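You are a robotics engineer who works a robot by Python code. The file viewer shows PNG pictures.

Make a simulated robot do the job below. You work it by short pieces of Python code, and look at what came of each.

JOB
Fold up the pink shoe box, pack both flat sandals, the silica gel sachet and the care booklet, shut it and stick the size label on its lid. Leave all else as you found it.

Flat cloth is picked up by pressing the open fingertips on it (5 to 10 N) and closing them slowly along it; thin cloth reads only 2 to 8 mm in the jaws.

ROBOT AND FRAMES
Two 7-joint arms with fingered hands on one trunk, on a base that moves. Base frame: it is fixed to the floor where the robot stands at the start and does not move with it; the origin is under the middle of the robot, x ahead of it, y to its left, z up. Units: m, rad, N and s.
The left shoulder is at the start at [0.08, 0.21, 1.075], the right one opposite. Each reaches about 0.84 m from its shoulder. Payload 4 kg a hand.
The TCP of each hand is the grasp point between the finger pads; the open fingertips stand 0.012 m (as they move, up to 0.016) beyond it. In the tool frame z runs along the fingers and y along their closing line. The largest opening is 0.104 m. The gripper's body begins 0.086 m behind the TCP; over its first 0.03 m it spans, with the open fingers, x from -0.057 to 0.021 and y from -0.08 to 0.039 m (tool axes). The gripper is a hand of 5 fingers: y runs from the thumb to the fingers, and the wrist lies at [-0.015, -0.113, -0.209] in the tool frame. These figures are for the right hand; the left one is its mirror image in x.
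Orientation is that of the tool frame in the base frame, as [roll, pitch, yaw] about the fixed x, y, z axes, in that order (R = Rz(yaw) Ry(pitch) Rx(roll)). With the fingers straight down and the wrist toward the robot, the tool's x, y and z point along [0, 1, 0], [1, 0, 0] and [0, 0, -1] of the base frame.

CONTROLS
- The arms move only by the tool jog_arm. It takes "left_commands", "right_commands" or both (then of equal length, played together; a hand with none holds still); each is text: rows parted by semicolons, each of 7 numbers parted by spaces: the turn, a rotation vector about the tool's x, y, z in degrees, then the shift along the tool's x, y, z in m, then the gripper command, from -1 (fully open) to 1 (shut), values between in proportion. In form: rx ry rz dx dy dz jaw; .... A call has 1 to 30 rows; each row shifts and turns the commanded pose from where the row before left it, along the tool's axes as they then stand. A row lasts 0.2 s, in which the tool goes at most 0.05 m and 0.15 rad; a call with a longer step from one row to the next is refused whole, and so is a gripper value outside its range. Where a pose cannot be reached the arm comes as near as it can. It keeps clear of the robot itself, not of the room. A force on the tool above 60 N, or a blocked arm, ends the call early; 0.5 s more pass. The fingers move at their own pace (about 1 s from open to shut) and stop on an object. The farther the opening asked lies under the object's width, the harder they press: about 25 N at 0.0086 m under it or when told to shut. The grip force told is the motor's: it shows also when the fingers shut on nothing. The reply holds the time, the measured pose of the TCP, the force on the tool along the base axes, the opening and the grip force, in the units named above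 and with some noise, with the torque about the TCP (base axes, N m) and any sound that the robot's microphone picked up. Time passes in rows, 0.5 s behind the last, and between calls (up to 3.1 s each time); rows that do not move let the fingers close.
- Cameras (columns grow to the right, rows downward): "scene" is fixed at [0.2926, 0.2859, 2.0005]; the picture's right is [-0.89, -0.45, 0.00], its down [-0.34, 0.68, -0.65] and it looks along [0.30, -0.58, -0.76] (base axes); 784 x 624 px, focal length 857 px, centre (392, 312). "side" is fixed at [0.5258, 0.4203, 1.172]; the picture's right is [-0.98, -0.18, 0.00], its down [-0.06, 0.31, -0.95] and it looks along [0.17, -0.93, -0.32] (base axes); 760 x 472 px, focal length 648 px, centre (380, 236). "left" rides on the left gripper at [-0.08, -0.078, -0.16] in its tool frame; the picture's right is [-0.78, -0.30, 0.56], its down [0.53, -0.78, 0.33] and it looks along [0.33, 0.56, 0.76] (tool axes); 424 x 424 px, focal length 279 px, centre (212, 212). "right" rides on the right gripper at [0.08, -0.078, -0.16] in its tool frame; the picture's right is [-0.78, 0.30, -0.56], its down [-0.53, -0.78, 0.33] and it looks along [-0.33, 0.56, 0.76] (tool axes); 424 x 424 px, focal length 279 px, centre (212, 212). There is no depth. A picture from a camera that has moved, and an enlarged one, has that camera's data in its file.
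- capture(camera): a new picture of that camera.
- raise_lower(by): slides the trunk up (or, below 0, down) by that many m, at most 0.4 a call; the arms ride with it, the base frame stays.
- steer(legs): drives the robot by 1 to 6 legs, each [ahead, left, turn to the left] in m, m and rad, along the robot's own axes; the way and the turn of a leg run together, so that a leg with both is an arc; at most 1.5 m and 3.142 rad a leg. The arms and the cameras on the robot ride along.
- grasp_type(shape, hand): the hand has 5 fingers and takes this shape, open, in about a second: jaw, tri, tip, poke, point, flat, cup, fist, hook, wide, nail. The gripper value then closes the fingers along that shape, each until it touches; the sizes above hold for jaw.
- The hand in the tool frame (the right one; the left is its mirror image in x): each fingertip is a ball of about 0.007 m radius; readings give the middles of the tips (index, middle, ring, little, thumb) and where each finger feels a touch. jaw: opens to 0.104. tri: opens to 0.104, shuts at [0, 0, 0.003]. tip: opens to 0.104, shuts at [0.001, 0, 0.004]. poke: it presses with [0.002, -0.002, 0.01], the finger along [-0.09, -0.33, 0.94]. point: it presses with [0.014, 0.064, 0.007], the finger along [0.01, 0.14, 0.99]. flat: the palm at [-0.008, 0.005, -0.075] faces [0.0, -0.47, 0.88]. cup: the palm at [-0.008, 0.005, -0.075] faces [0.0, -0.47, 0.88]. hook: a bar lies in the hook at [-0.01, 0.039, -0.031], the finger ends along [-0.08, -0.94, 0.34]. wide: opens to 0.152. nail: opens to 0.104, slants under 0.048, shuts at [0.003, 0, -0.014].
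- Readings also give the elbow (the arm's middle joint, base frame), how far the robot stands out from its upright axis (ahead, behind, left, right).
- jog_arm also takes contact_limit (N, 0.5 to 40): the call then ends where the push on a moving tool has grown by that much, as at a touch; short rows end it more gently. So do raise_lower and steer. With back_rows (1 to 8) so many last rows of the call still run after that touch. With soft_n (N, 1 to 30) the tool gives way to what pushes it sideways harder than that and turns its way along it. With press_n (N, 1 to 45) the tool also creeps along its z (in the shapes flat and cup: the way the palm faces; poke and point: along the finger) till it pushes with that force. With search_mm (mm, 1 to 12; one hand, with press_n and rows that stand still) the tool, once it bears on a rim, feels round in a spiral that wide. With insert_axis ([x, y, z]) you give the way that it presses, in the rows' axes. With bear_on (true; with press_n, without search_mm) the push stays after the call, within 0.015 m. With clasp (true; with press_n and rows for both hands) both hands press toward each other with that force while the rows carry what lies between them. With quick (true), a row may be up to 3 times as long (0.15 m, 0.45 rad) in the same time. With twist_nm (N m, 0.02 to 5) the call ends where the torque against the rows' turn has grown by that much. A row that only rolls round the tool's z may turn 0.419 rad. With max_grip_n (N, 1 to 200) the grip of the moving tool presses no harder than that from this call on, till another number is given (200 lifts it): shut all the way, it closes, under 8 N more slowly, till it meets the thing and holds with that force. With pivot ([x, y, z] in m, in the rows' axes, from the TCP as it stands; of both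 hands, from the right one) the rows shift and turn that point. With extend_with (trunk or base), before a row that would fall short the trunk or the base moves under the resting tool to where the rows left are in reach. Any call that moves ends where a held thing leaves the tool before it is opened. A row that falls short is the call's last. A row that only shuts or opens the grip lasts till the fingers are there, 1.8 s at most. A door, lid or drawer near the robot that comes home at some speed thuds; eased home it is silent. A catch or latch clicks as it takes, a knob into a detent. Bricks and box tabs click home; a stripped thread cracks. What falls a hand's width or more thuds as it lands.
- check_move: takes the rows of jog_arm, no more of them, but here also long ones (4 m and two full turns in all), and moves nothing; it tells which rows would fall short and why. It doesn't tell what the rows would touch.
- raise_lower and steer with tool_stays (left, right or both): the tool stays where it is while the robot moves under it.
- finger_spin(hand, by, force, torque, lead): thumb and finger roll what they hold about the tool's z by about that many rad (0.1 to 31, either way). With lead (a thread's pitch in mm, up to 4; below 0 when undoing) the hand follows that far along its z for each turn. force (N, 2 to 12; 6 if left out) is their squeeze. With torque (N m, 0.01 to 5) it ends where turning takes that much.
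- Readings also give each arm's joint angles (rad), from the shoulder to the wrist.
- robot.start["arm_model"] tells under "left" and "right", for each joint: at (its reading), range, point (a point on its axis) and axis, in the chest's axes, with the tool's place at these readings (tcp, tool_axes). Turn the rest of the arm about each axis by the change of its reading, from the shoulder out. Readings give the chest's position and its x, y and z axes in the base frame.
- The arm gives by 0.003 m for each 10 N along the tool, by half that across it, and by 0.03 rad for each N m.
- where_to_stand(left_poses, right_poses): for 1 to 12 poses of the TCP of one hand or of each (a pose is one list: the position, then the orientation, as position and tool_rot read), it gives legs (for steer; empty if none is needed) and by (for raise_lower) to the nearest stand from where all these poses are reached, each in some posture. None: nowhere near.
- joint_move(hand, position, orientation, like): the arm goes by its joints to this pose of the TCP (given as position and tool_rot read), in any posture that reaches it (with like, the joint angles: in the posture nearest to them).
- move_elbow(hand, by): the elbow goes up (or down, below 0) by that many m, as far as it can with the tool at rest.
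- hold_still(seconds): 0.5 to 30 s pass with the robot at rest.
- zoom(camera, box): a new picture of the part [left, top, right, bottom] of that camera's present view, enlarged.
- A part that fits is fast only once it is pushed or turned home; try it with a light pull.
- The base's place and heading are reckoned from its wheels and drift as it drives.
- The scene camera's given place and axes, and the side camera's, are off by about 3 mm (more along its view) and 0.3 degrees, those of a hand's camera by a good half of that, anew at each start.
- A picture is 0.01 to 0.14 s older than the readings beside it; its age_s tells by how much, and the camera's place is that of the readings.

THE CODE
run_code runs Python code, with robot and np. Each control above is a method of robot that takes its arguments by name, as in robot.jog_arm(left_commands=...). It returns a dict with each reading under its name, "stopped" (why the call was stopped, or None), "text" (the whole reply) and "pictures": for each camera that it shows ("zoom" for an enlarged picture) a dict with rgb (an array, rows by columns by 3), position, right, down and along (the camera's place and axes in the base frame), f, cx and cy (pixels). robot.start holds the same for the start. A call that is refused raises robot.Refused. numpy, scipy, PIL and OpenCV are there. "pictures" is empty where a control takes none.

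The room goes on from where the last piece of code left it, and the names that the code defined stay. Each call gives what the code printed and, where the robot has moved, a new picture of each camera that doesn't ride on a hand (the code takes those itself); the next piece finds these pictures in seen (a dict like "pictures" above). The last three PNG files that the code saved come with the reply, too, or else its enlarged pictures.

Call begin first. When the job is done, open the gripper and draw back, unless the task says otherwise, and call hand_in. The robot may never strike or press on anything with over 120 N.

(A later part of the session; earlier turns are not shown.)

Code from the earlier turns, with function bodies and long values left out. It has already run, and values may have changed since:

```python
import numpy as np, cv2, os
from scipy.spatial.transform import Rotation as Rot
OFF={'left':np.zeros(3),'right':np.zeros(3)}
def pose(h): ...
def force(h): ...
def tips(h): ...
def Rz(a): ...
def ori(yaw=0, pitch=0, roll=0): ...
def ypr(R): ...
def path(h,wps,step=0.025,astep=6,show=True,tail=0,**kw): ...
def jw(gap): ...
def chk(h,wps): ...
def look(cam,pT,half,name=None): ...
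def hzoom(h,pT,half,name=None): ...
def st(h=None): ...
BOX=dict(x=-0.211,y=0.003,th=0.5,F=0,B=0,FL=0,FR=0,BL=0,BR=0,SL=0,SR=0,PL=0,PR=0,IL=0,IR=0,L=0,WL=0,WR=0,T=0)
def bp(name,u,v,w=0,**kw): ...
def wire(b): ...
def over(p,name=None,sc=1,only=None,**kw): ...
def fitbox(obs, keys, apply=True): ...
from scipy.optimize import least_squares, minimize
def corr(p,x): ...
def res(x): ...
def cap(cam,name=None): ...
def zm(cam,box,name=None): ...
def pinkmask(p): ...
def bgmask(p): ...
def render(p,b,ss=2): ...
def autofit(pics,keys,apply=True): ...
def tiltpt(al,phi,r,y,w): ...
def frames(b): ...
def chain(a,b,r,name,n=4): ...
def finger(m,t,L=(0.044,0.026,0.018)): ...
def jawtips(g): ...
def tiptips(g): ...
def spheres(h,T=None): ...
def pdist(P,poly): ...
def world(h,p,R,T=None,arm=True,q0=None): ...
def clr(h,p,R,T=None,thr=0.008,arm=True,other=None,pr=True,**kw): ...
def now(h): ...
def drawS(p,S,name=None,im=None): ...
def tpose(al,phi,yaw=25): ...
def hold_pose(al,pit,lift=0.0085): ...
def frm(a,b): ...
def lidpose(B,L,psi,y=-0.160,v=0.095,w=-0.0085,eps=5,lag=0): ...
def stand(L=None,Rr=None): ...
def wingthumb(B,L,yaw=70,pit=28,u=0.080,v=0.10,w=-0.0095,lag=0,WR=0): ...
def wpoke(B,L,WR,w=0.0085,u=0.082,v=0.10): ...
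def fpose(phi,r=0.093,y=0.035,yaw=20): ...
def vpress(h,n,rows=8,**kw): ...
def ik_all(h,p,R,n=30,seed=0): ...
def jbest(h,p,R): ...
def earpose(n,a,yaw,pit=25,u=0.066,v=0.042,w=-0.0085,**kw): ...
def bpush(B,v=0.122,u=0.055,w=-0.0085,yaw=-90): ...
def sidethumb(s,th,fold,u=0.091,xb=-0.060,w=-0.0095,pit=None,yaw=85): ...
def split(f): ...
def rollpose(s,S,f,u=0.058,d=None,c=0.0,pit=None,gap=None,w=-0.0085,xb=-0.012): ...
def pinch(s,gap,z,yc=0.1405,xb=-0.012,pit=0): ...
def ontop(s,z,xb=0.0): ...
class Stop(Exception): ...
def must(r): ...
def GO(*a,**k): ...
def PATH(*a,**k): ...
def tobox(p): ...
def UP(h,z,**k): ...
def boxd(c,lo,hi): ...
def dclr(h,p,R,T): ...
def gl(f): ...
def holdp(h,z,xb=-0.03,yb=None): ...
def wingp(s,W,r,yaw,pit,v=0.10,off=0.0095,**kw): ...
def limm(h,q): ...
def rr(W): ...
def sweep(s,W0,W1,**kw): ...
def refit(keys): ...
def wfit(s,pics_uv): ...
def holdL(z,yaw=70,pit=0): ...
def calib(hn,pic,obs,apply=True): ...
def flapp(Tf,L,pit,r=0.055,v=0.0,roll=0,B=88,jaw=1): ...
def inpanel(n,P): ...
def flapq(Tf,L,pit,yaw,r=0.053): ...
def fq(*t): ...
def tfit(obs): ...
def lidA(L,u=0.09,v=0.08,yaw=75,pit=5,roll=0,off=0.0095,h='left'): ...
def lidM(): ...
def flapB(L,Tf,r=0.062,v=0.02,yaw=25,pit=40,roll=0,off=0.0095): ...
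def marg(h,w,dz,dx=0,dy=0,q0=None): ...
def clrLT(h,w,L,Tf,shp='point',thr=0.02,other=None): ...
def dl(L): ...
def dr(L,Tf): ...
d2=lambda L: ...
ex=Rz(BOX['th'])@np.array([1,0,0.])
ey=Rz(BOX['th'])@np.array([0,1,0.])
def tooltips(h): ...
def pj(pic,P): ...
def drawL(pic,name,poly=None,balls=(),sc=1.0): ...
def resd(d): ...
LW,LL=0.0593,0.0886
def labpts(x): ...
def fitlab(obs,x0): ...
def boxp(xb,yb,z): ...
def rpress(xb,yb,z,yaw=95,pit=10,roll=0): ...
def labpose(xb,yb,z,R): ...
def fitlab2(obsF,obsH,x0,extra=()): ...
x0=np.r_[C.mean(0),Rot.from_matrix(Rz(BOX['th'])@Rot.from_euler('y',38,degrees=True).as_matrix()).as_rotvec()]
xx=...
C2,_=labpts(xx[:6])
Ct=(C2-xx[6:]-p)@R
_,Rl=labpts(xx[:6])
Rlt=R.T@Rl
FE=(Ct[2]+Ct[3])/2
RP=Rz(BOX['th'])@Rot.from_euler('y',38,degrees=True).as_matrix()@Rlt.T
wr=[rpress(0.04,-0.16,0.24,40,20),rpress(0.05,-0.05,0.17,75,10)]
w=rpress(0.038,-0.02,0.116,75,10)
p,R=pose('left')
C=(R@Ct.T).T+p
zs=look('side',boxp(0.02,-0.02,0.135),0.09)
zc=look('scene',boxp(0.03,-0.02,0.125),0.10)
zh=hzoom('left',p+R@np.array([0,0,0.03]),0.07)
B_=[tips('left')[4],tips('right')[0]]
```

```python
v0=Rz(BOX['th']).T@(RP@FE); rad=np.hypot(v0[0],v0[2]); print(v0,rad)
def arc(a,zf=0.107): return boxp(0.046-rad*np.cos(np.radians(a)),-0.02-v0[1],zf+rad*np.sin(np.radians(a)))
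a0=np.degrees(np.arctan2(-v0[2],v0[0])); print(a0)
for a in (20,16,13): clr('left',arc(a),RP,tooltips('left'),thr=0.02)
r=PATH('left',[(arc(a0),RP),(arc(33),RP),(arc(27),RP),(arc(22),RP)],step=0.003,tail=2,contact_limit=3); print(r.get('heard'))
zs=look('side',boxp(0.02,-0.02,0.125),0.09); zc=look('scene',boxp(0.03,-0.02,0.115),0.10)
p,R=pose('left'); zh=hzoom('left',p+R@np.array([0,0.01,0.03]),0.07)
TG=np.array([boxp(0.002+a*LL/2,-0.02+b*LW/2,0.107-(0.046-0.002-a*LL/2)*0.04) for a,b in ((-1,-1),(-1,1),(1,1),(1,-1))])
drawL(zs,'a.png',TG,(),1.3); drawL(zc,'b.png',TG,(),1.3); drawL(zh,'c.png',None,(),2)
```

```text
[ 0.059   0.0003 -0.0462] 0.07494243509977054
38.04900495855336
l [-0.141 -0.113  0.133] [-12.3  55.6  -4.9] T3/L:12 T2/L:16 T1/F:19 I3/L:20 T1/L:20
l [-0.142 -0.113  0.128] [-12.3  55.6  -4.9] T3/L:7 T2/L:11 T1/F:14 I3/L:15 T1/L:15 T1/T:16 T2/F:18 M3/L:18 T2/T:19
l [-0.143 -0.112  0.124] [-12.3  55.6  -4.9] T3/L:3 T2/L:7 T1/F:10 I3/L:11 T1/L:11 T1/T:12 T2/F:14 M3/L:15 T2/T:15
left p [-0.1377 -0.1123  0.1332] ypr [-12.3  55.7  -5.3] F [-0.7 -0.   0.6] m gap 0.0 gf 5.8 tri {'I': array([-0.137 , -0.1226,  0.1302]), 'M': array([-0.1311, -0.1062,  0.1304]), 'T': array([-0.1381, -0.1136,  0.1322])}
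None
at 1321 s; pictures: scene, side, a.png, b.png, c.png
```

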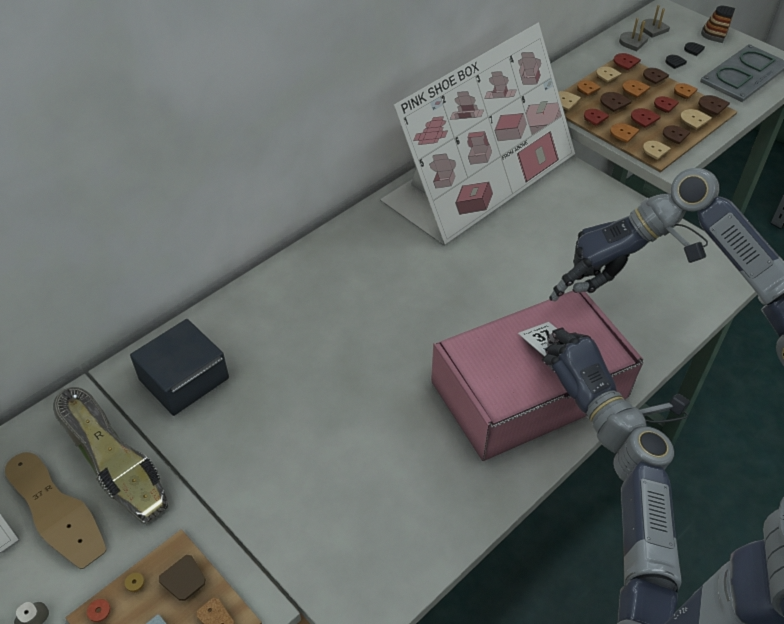

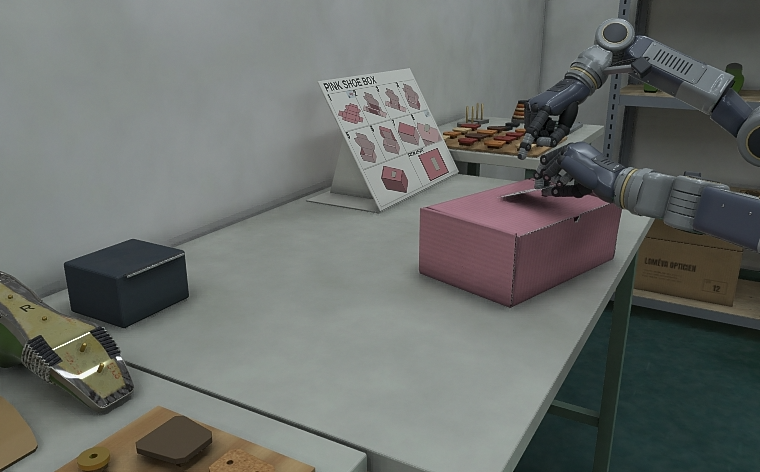

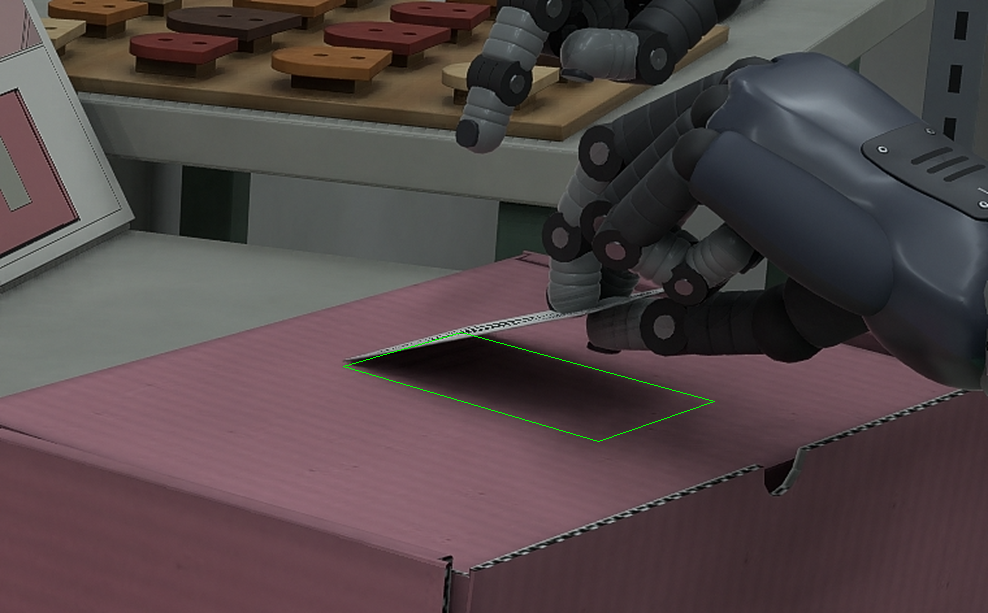

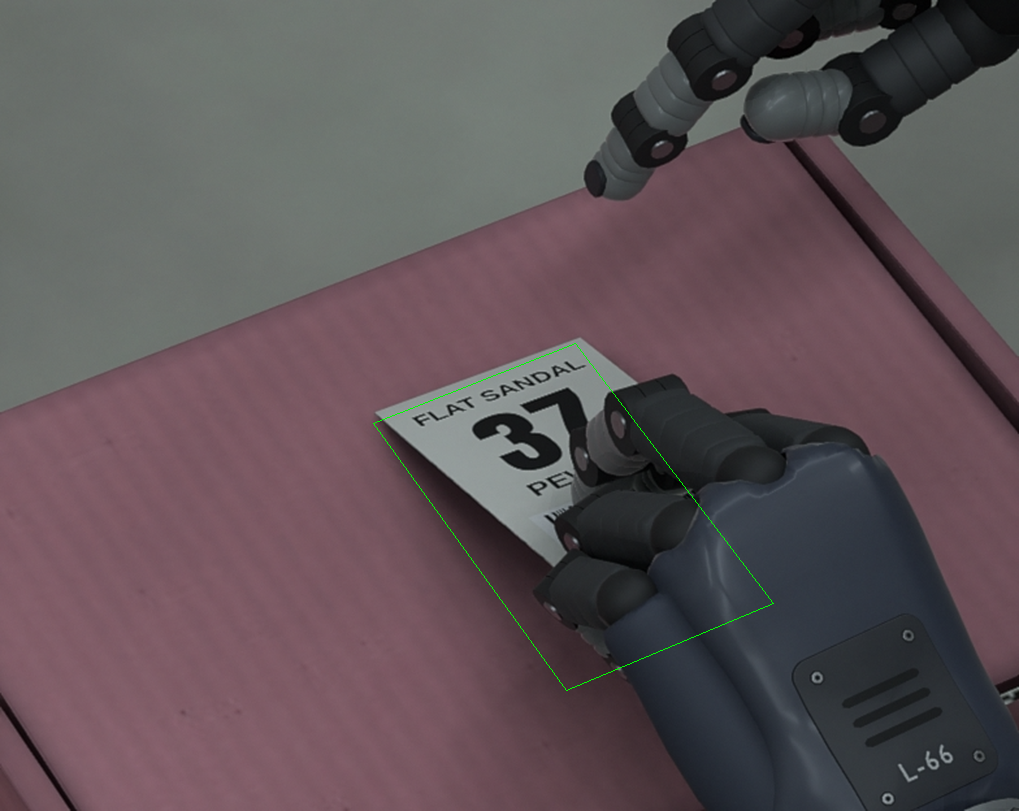

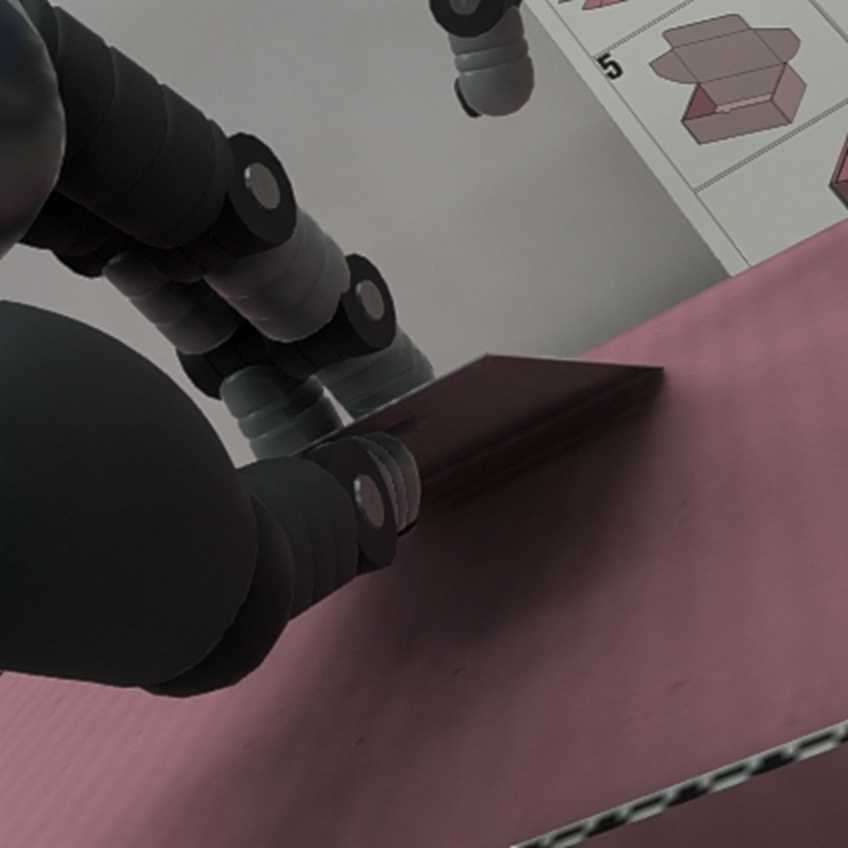

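```python
r=PATH('left',[(arc(18.5)-ex*0.001,RP),(arc(15.5)-ex*0.0015,RP)],step=0.002,tail=2,contact_limit=3); print(r.get('heard'))
PATH('right',[rpress(0.037,-0.025,0.14,75,10),rpress(0.036,-0.02,0.126,75,10)],step=0.01)
r=path('right',[rpress(0.036,-0.02,0.114,75,10)],step=0.0015,tail=3,contact_limit=1.5); print(r['stopped'],r.get('heard'))
st(); print(tobox(tips('right')[0]))
zs=look('side',boxp(0.02,-0.02,0.125),0.09); zc=look('scene',boxp(0.03,-0.02,0.115),0.10)
p,R=pose('left'); zh=hzoom('left',p+R@np.array([0,0.01,0.03]),0.07)
drawL(zs,'a.png',TG,(),1.3); drawL(zc,'b.png',TG,(),1.3); drawL(zh,'c.png',None,(),2)
```

```text
left p [-0.1447 -0.1136  0.1268] ypr [-12.1  55.3  -4.9] F [-0.4  0.4  0.4] m gap 0.0 gf 5.6 tri {'I': array([-0.1424, -0.1239,  0.1238]), 'M': array([-0.1377, -0.107 ,  0.1246]), 'T': array([-0.1463, -0.1145,  0.1254])}
None
right p [-0.1046 -0.1906  0.1144] ypr [57.9  9.9 -0.2] F [ 0.1 -0.2 -0.1]  gap 0.096 gf 0.1 point 
  >> stopped in row 11 (right hand): the force on the tool changed by as much as was asked; the commanded pose now lies on the row's line, as far along as the tool got
right p [-0.1057 -0.1915  0.1026] ypr [57.7 10.2 -0.2] F [ 0.5 -0.5  1.8] m gap 0.0005 gf 0.1 point {'I': array([-0.0848, -0.1326,  0.1089])}
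stopped in row 11 (right hand): the force on the tool changed by as much as was asked; the commanded pose now lies on the row's line, as far along as the tool got None
left p [-0.1447 -0.1135  0.1268] ypr [-12.1  55.3  -4.9] F [-0.3  0.4  0.2] m gap 0.0 gf 6.1 tri {'I': array([-0.1415, -0.1223,  0.1241]), 'M': array([-0.138 , -0.1076,  0.124 ]), 'T': array([-0.1462, -0.114 ,  0.1251])}
right p [-0.1057 -0.1915  0.1026] ypr [57.7 10.2 -0.2] F [ 0.5 -0.5  1.8] m gap 0.0005 gf 0.1 point {'I': array([-0.0848, -0.1326,  0.1089])}
[ 0.0353 -0.0214  0.1134]
at 1327 s; pictures: scene, side, a.png, b.png, c.png
```

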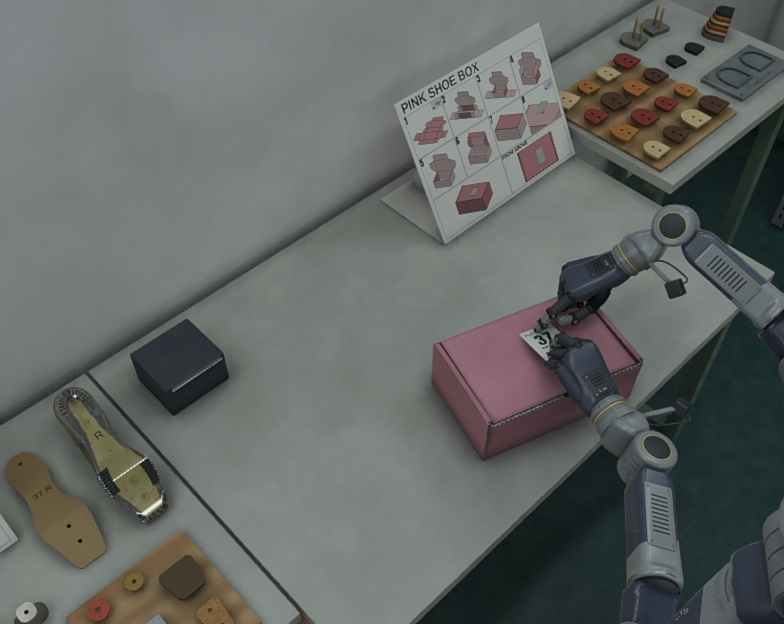

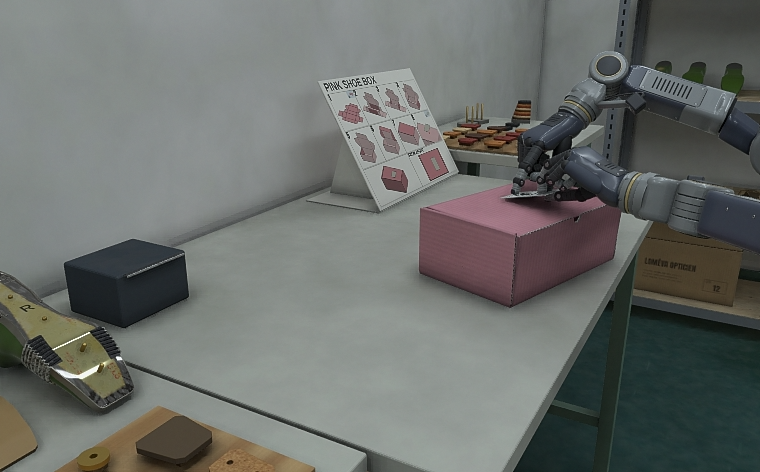

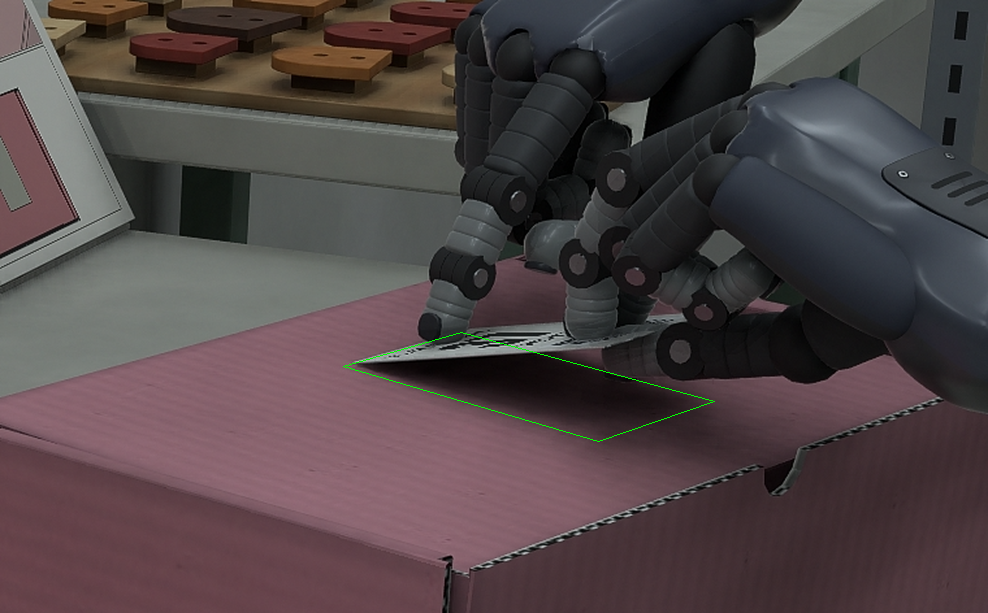

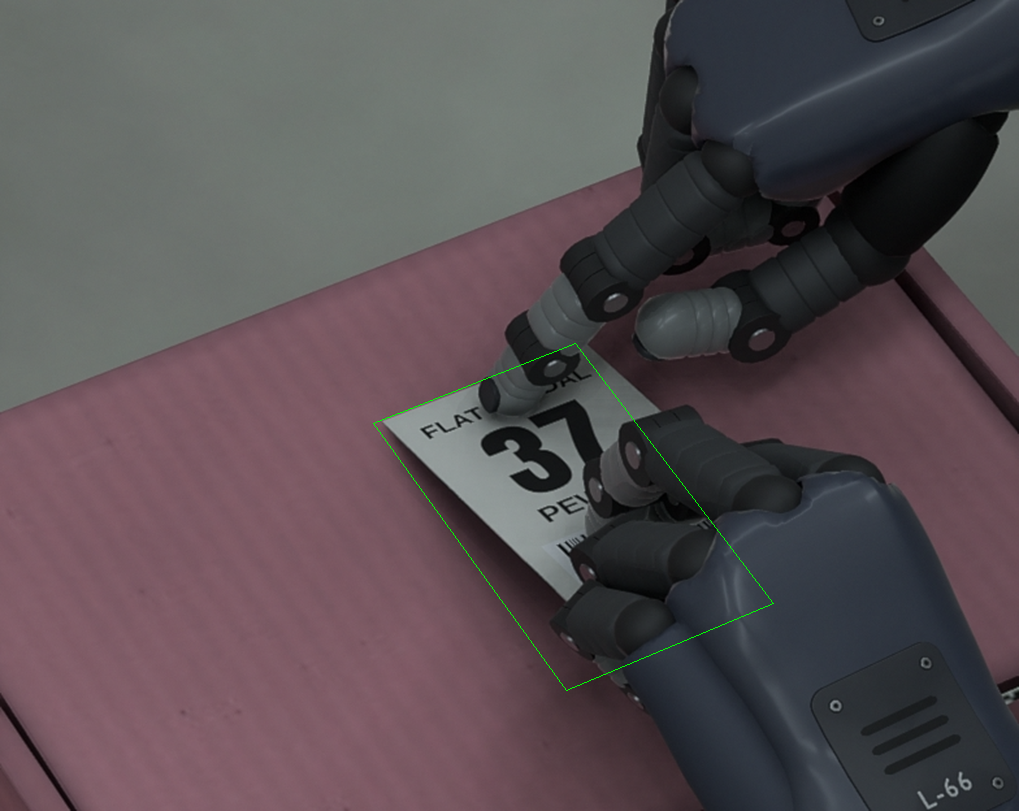

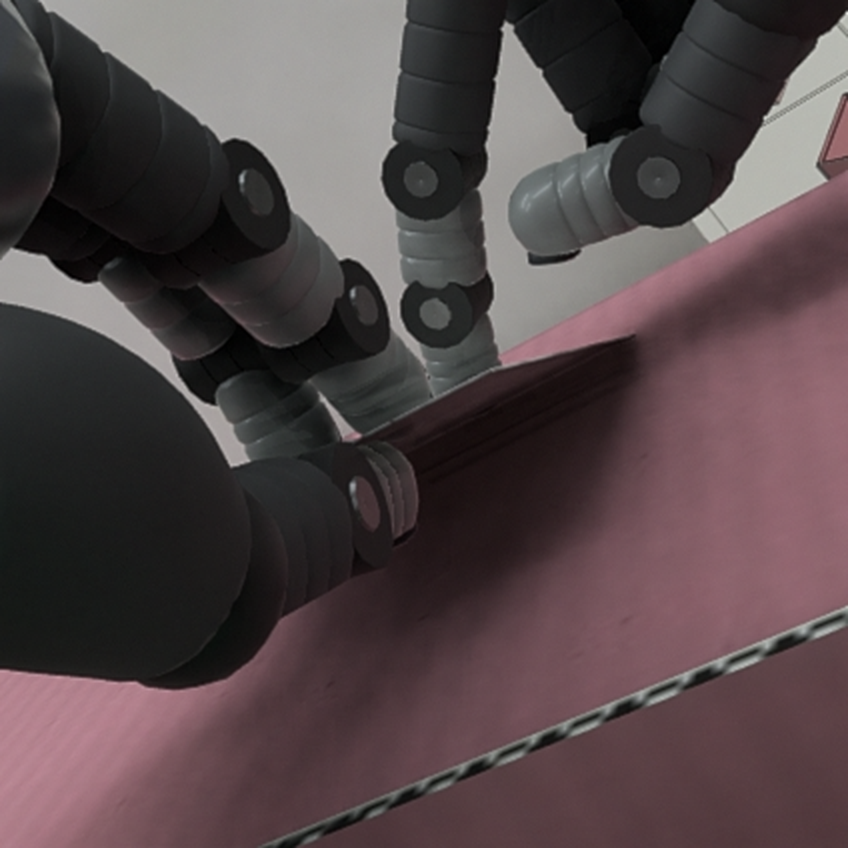

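```python
r=vpress('right',2.0,rows=3,bear_on=True); print(r['stopped'],r.get('heard'))
p,R=pose('left')
r=path('left',[(p+np.array([0,0,0.0005]),R,jw(0.006)),(p+np.array([0,0,0.001])-ex*0.001,R,jw(0.012))],step=0.0003,tail=3); print(r['stopped'],r.get('heard'))
st(); print([np.round(tobox(t),4) for t in tips('left')[[0,1,4]]])
zs=look('side',boxp(0.02,-0.02,0.125),0.09); zc=look('scene',boxp(0.03,-0.02,0.115),0.10)
drawL(zs,'a.png',TG,(),1.3); drawL(zc,'b.png',TG,(),1.3)
```

```text
right p [-0.1048 -0.1912  0.1025] ypr [57.8 10.  -0.2] F [ 0.4 -0.3  0.9] m gap 0.0961 gf 0.1 point {'I': array([-0.0849, -0.1319,  0.1079])}
None None
left p [-0.145  -0.113   0.1286] ypr [-12.   55.3  -4.9] F [-0.1 -0.2  0.2] m gap 0.0126 gf 0.2 tri 
None None
left p [-0.145  -0.113   0.1286] ypr [-12.   55.3  -4.9] F [-0.1 -0.2  0.2] m gap 0.0126 gf 0.2 tri 
right p [-0.1059 -0.1912  0.103 ] ypr [57.8 10.1 -0.2] F [0.3 0.4 1.1] m gap 0.0961 gf 0.1 point {'I': array([-0.0878, -0.1327,  0.1092])}
[array([-0.0184, -0.0299,  0.138 ]), array([-0.0183, -0.0132,  0.1372]), array([-0.0345, -0.0228,  0.1143])]
at 1330 s; pictures: scene, side, a.png, b.png
```

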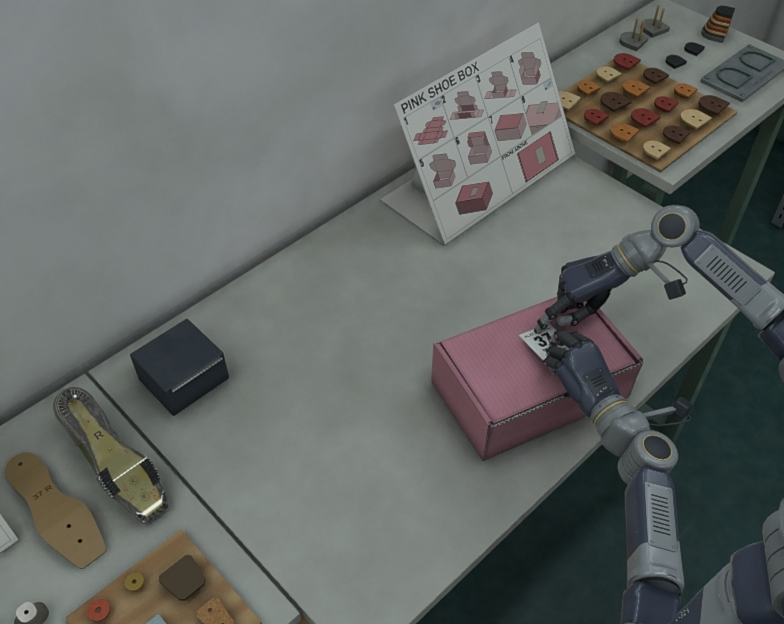

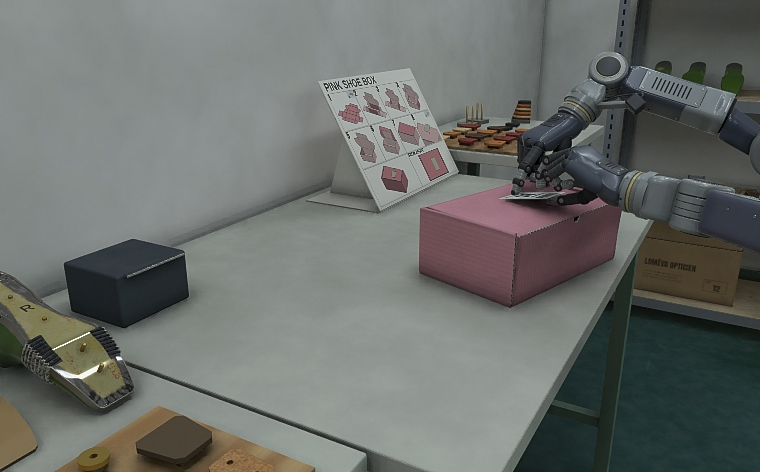

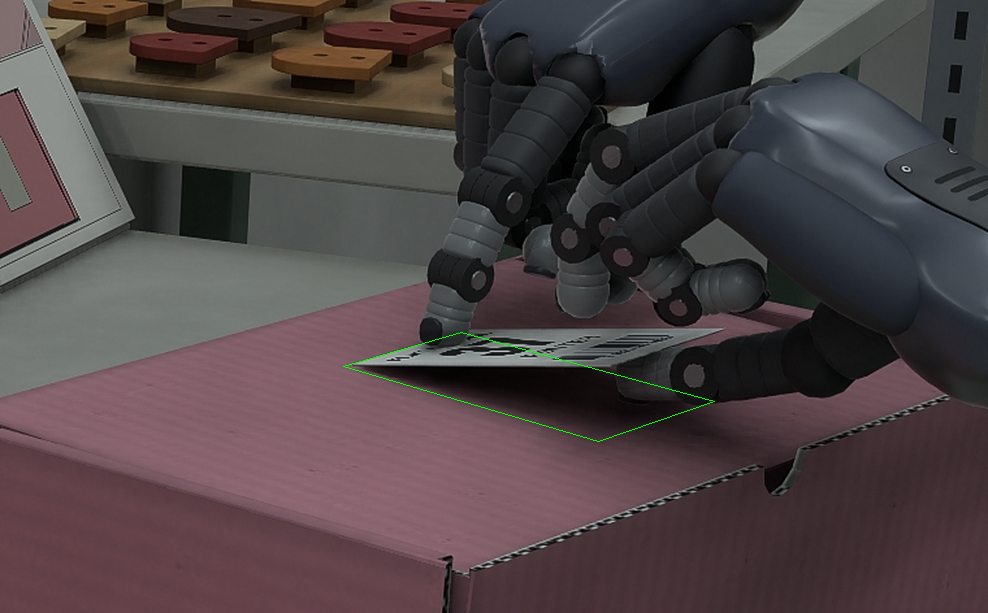

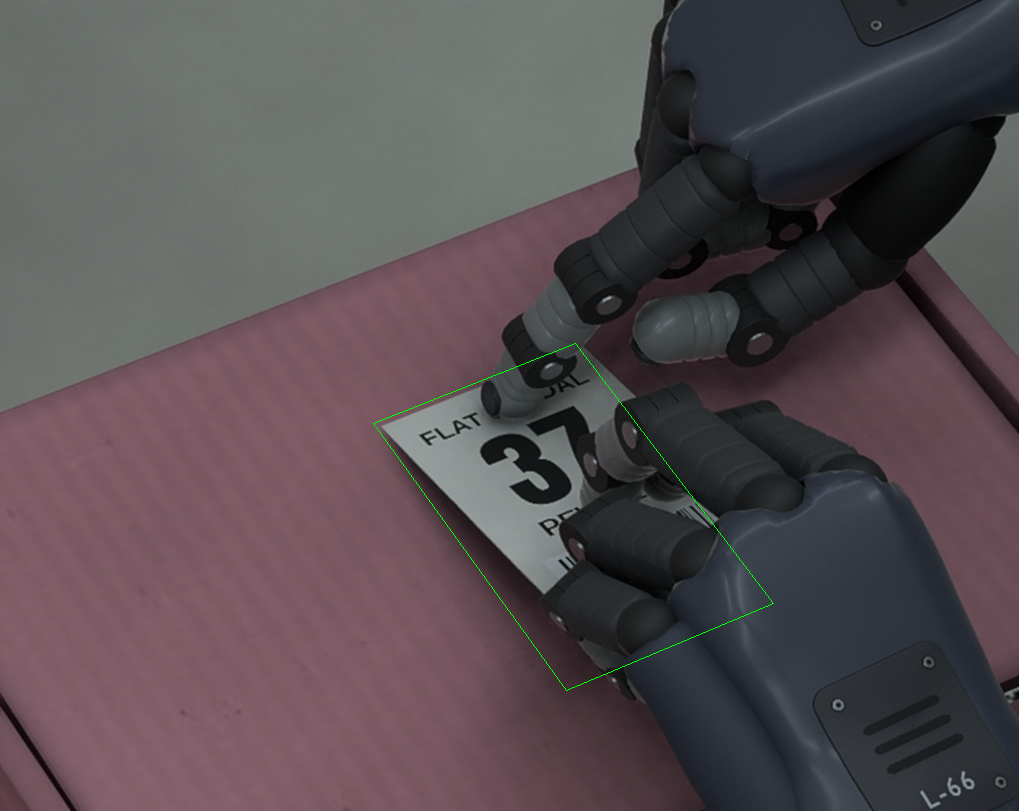

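```python
p,R=pose('left')
r=path('left',[(p-ex*0.012,R),(p-ex*0.026+np.array([0,0,0.002]),R)],step=0.0015,tail=3); print(r['stopped'],r.get('heard'))
st()
zs=look('side',boxp(0.0,-0.02,0.12),0.09); zc=look('scene',boxp(0.01,-0.02,0.11),0.10)
drawL(zs,'a.png',TG,(),1.3); drawL(zc,'b.png',TG,(),1.3)
```

```text
left p [-0.1689 -0.1065  0.1303] ypr [-12.   55.2  -4.9] F [ 0.3 -0.1  0.1] m gap 0.0152 gf 0.0 tri 
None None
left p [-0.1689 -0.1065  0.1303] ypr [-12.   55.2  -4.9] F [ 0.3 -0.1  0.1] m gap 0.0152 gf 0.0 tri 
right p [-0.1048 -0.1924  0.0995] ypr [57.8 10.1 -0.2] F [-0.2 -0.3  1.3] m gap 0.0 gf 0.0 point {'I': array([-0.083 , -0.1328,  0.1045])}
at 1335 s; pictures: scene, side, a.png, b.png
```

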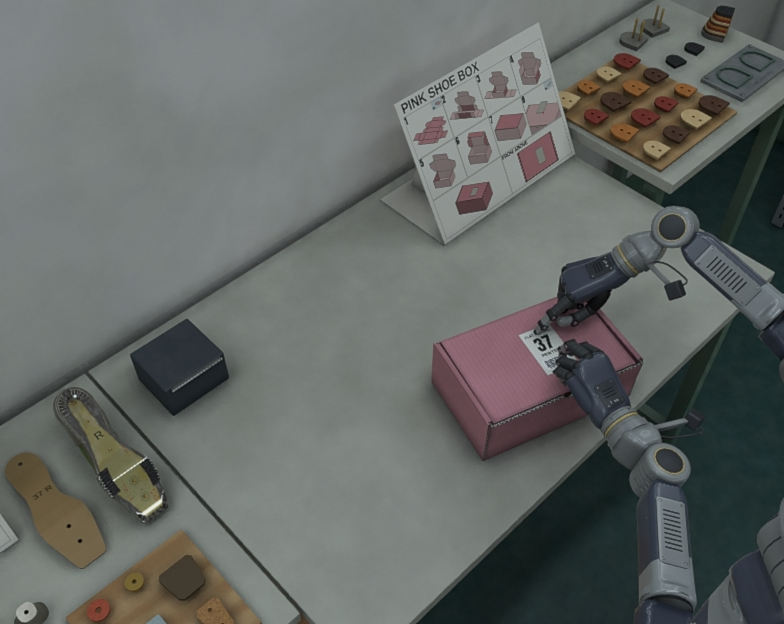

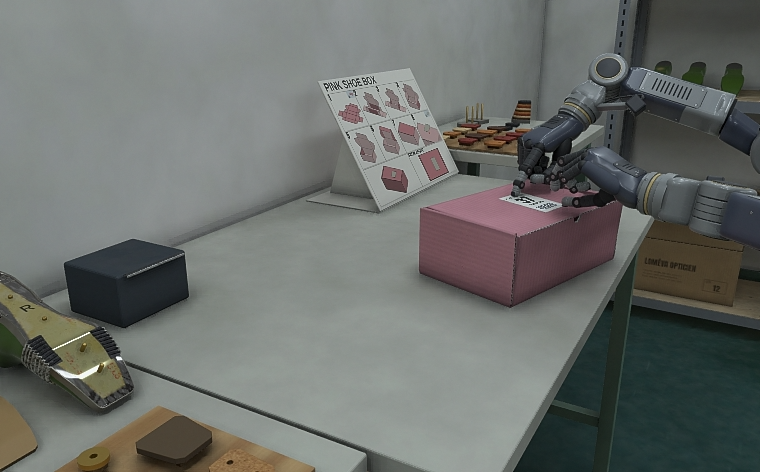

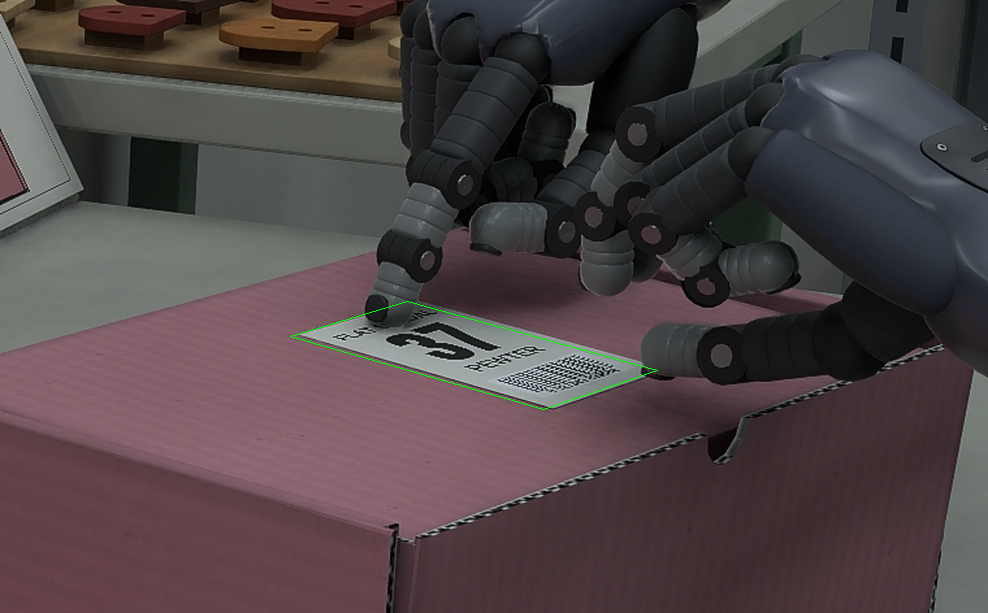

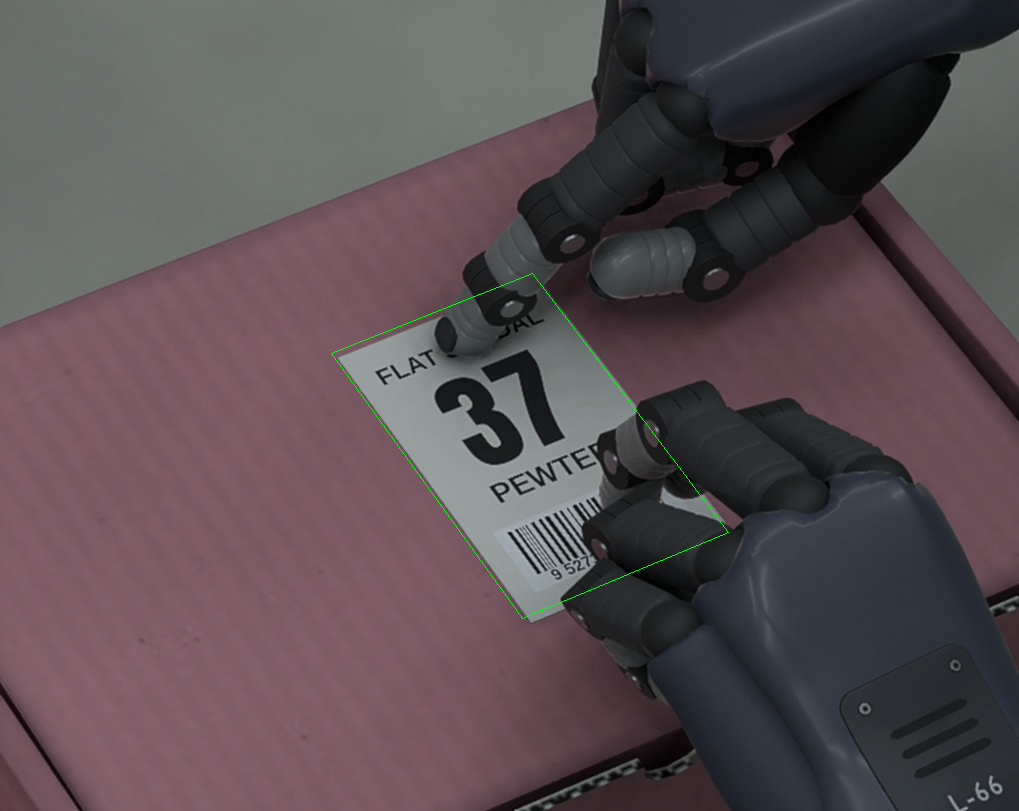

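```python
p,R=pose('left')
PATH('left',[(p-ex*0.01+np.array([0,0,0.03]),R),(p-ex*0.02+ey*0.12+np.array([0,0,0.08]),R)],step=0.015)
r=vpress('right',6.0,rows=8); print(r['stopped'],r.get('heard')); print(tobox(tips('right')[0]))
zs=look('side',boxp(0.0,-0.02,0.10),0.17,'a.png'); zc=look('scene',boxp(0.0,-0.02,0.11),0.10)
drawL(zc,'b.png',TG,(),1.3)
```

```text
left p [-0.1529  0.0154  0.2099] ypr [-11.9  55.2  -4.9] F [ 0.1 -0.1  1.2]  gap 0.0152 gf 0.0 tri 
right p [-0.1054 -0.1906  0.0971] ypr [57.8 10.7 -0.2] F [-0.6 -0.4  4.2] m gap 0.0963 gf 0.0 point {'I': array([-0.0844, -0.1308,  0.1047])}
None None
[ 0.034  -0.0202  0.1098]
at 1340 s; pictures: scene, side, a.png, b.png
```

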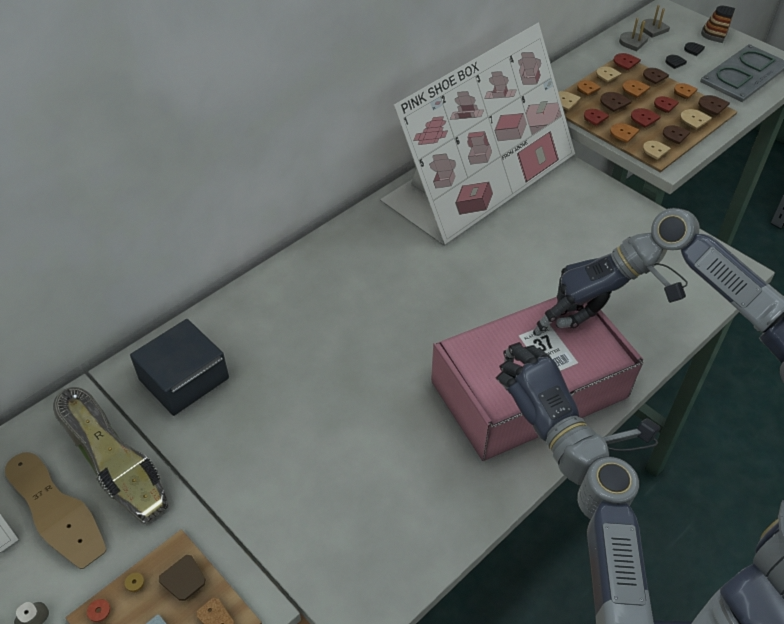

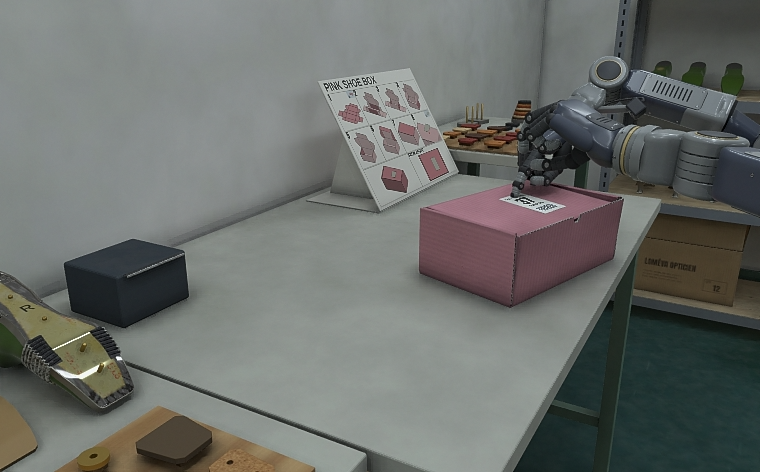

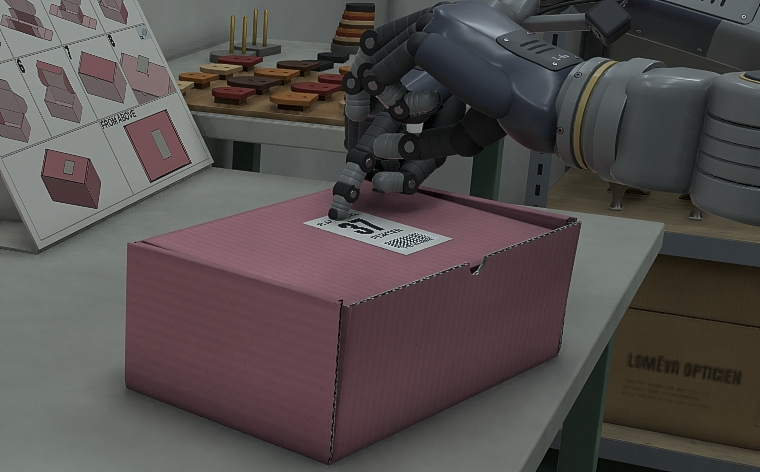

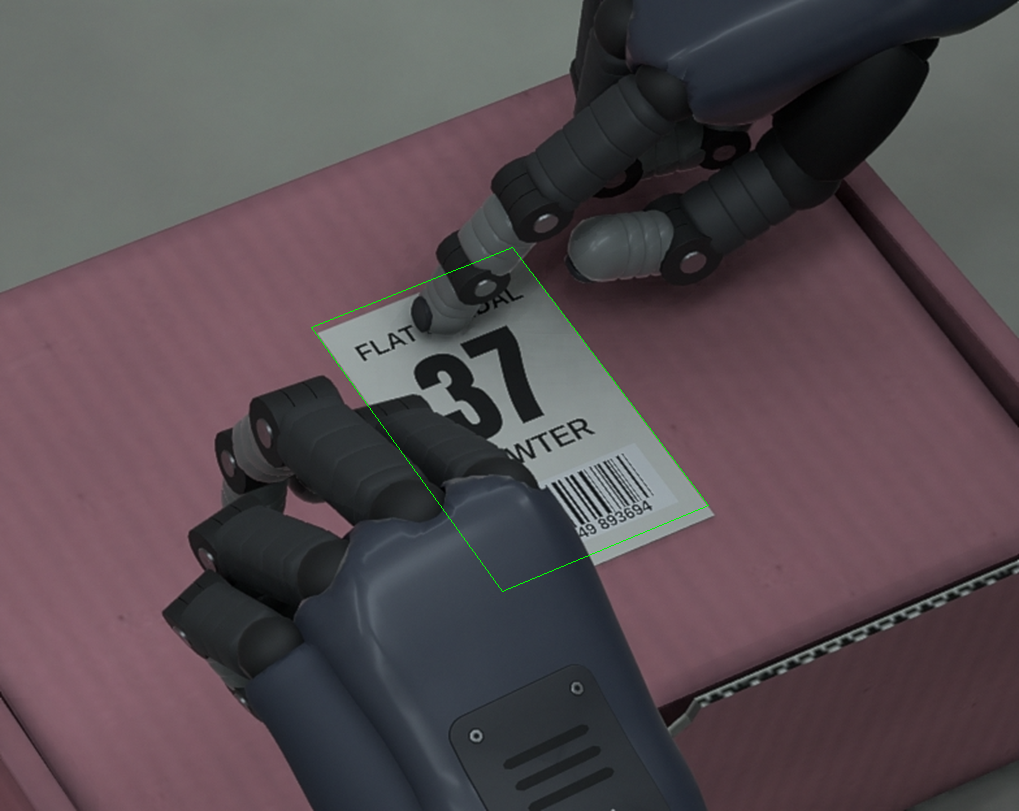

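```python
p,R=pose('right'); GO('right',p+np.array([0,0,0.012]),R,step=0.004)
p,R=pose('left'); PATH('left',[(np.array([-0.17,0.20,0.26]),ori(0,50,0))])
def dab(xb,yb,n,rows=10):
    PATH('right',[rpress(xb,yb,0.122,75,8)],step=0.008,show=False)
    r=path('right',[rpress(xb,yb,0.106,75,8)],step=0.002,contact_limit=1.5,show=False)
    z0=tobox(tips('right')[0])
    r=vpress('right',n,rows=rows); z1=tobox(tips('right')[0]); f=force('right')
    print('dab',xb,yb,np.round(z0,4),np.round(z1,4),np.round(f,1),r['stopped'],r.get('heard'))
    return r
def lift():
    p,R=pose('right'); GO('right',p+np.array([0,0,0.013]),R,step=0.004,show=False)
dab(0.002,-0.02,6.5,rows=14)
zs=look('side',boxp(0.0,-0.02,0.10),0.17,'a.png')
lift()
zs=look('side',boxp(0.0,-0.02,0.10),0.17,'b.png')
```

```text
right p [-0.1058 -0.1924  0.107 ] ypr [57.7  9.9 -0.3] F [ 0.3  0.1 -0.7]  gap 0.0001 gf 0.0 point 
left p [-0.1694  0.2014  0.2593] ypr [-0.4 50.4 -0.1] F [ 0.6  0.4 -0.9]  gap 0.0152 gf 0.1 tri 
  >> stopped in row 8 (right hand): the force on the tool changed by as much as was asked; the commanded pose now lies on the row's line, as far along as the tool got
right p [-0.1362 -0.1794  0.0967] ypr [57.7  9.1  0.1] F [-0.7 -0.3  5.4] m gap 0.0001 gf 0.1 point {'I': array([-0.1135, -0.1196,  0.1026])}
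dab 0.002 -0.02 [ 0.001  -0.0179  0.1082] [ 0.0018 -0.0186  0.107 ] [-0.4 -0.1  7.5] None None
at 1352 s; pictures: scene, side, a.png, b.png
```

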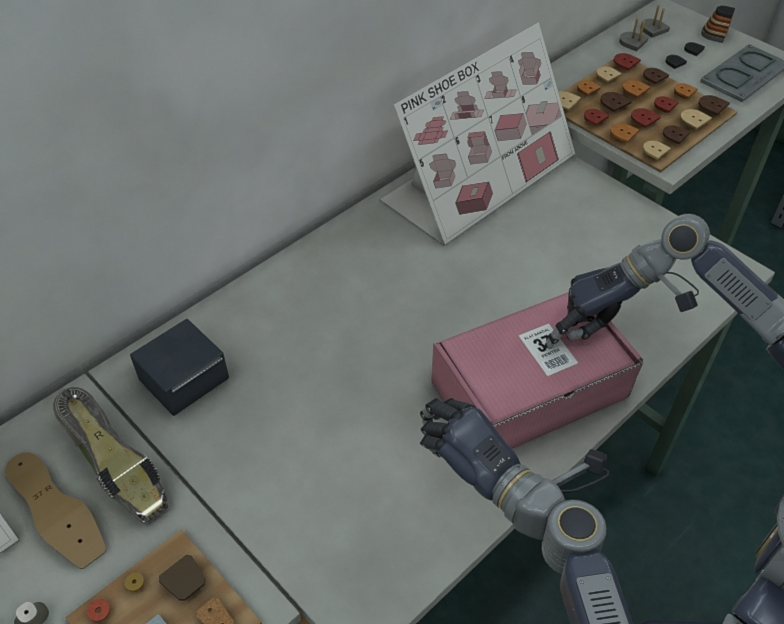

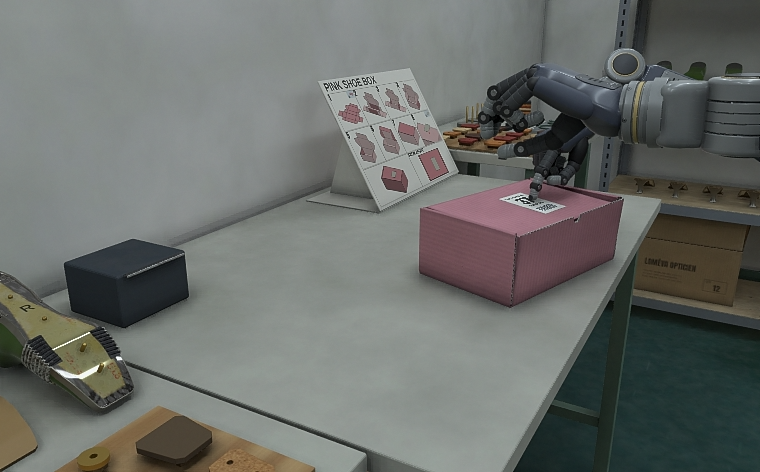

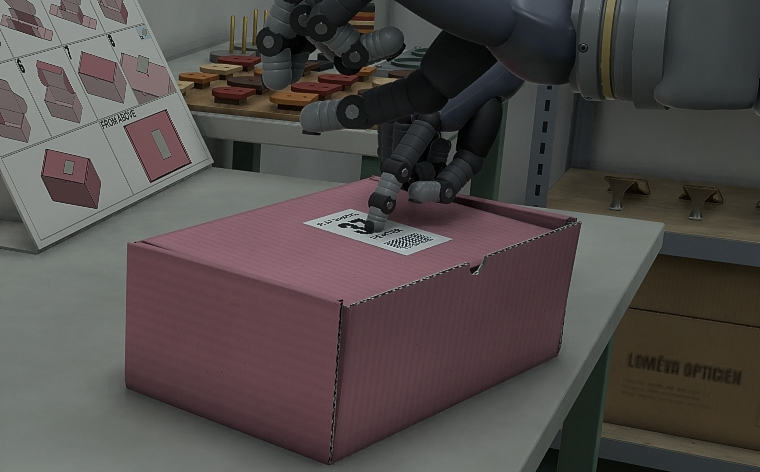

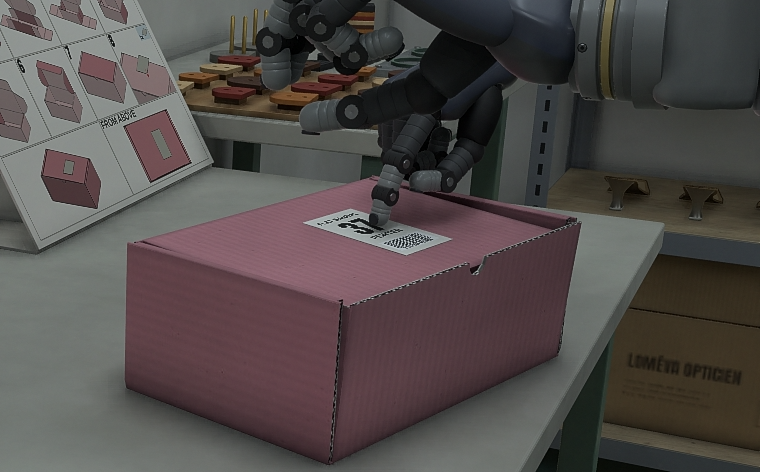

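```python
for xb,yb in ((-0.032,-0.02),(-0.032,-0.001),(-0.032,-0.039),(0.034,-0.039),(0.034,-0.001)):
    dab(xb,yb,6.0,rows=9); lift()
zc0=look('scene',boxp(0.0,-0.02,0.11),0.10); drawL(zc0,'b.png',TG,(),1.3)
zs=look('side',boxp(0.0,-0.02,0.10),0.10,'a.png')
```

```text
>> stopped in row 8 (right hand): the force on the tool changed by as much as was asked; the commanded pose now lies on the row's line, as far along as the tool got
right p [-0.1681 -0.1702  0.0949] ypr [57.3  9.  -0.1] F [-1.2 -0.7  4.5] m gap 0.0 gf 0.0 point {'I': array([-0.1458, -0.1096,  0.1014])}
dab -0.032 -0.02 [-0.0314 -0.0196  0.1067] [-0.0302 -0.0188  0.105 ] [-1.7 -0.7  6.5] None None
right p [-0.1637 -0.1538  0.0943] ypr [57.3  9.  -0.1] F [-1.4 -0.8  4.6] m gap 0.0 gf 0.1 point {'I': array([-0.1417, -0.0934,  0.0999])}
dab -0.032 -0.001 [-0.0326 -0.0018  0.1054] [-0.0309 -0.0021  0.1042] [-2.4 -1.1  6.7] None None
  >> stopped in row 9 (right hand): the force on the tool changed by as much as was asked; the commanded pose now lies on the row's line, as far along as the tool got
right p [-0.1772 -0.1904  0.0953] ypr [57.7  8.7 -0.1] F [-0.1 -0.6  4.4] m gap 0.0 gf 0.2 point {'I': array([-0.154 , -0.1297,  0.1001])}
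dab -0.032 -0.039 [-0.0316 -0.0404  0.1057] [-0.0333 -0.0407  0.1047] [ 0.1 -0.4  6.2] None None
  >> stopped in row 8 (right hand): the force on the tool changed by as much as was asked; the commanded pose now lies on the row's line, as far along as the tool got
right p [-0.1133 -0.2093  0.1007] ypr [57.2  8.6 -0.1] F [-0.1 -0.7  4.6] m gap 0.0001 gf 0.0 point {'I': array([-0.0917, -0.1491,  0.1046])}
dab 0.034 -0.039 [ 0.0333 -0.0407  0.1095] [ 0.0335 -0.0397  0.1095] [-0.4 -1.1  6.7] None None
  >> stopped in row 8 (right hand): the force on the tool changed by as much as was asked; the commanded pose now lies on the row's line, as far along as the tool got
right p [-0.1017 -0.1731  0.0984] ypr [57.7  8.8 -0.2] F [-0.9 -0.6  4.6] m gap 0.0002 gf 0.1 point {'I': array([-0.0791, -0.1128,  0.1033])}
dab 0.034 -0.001 [ 0.0323 -0.0013  0.1114] [ 0.0331 -0.0005  0.1078] [-0.7 -1.2  6.1] None None
at 1387 s; pictures: scene, side, b.png, a.png
```

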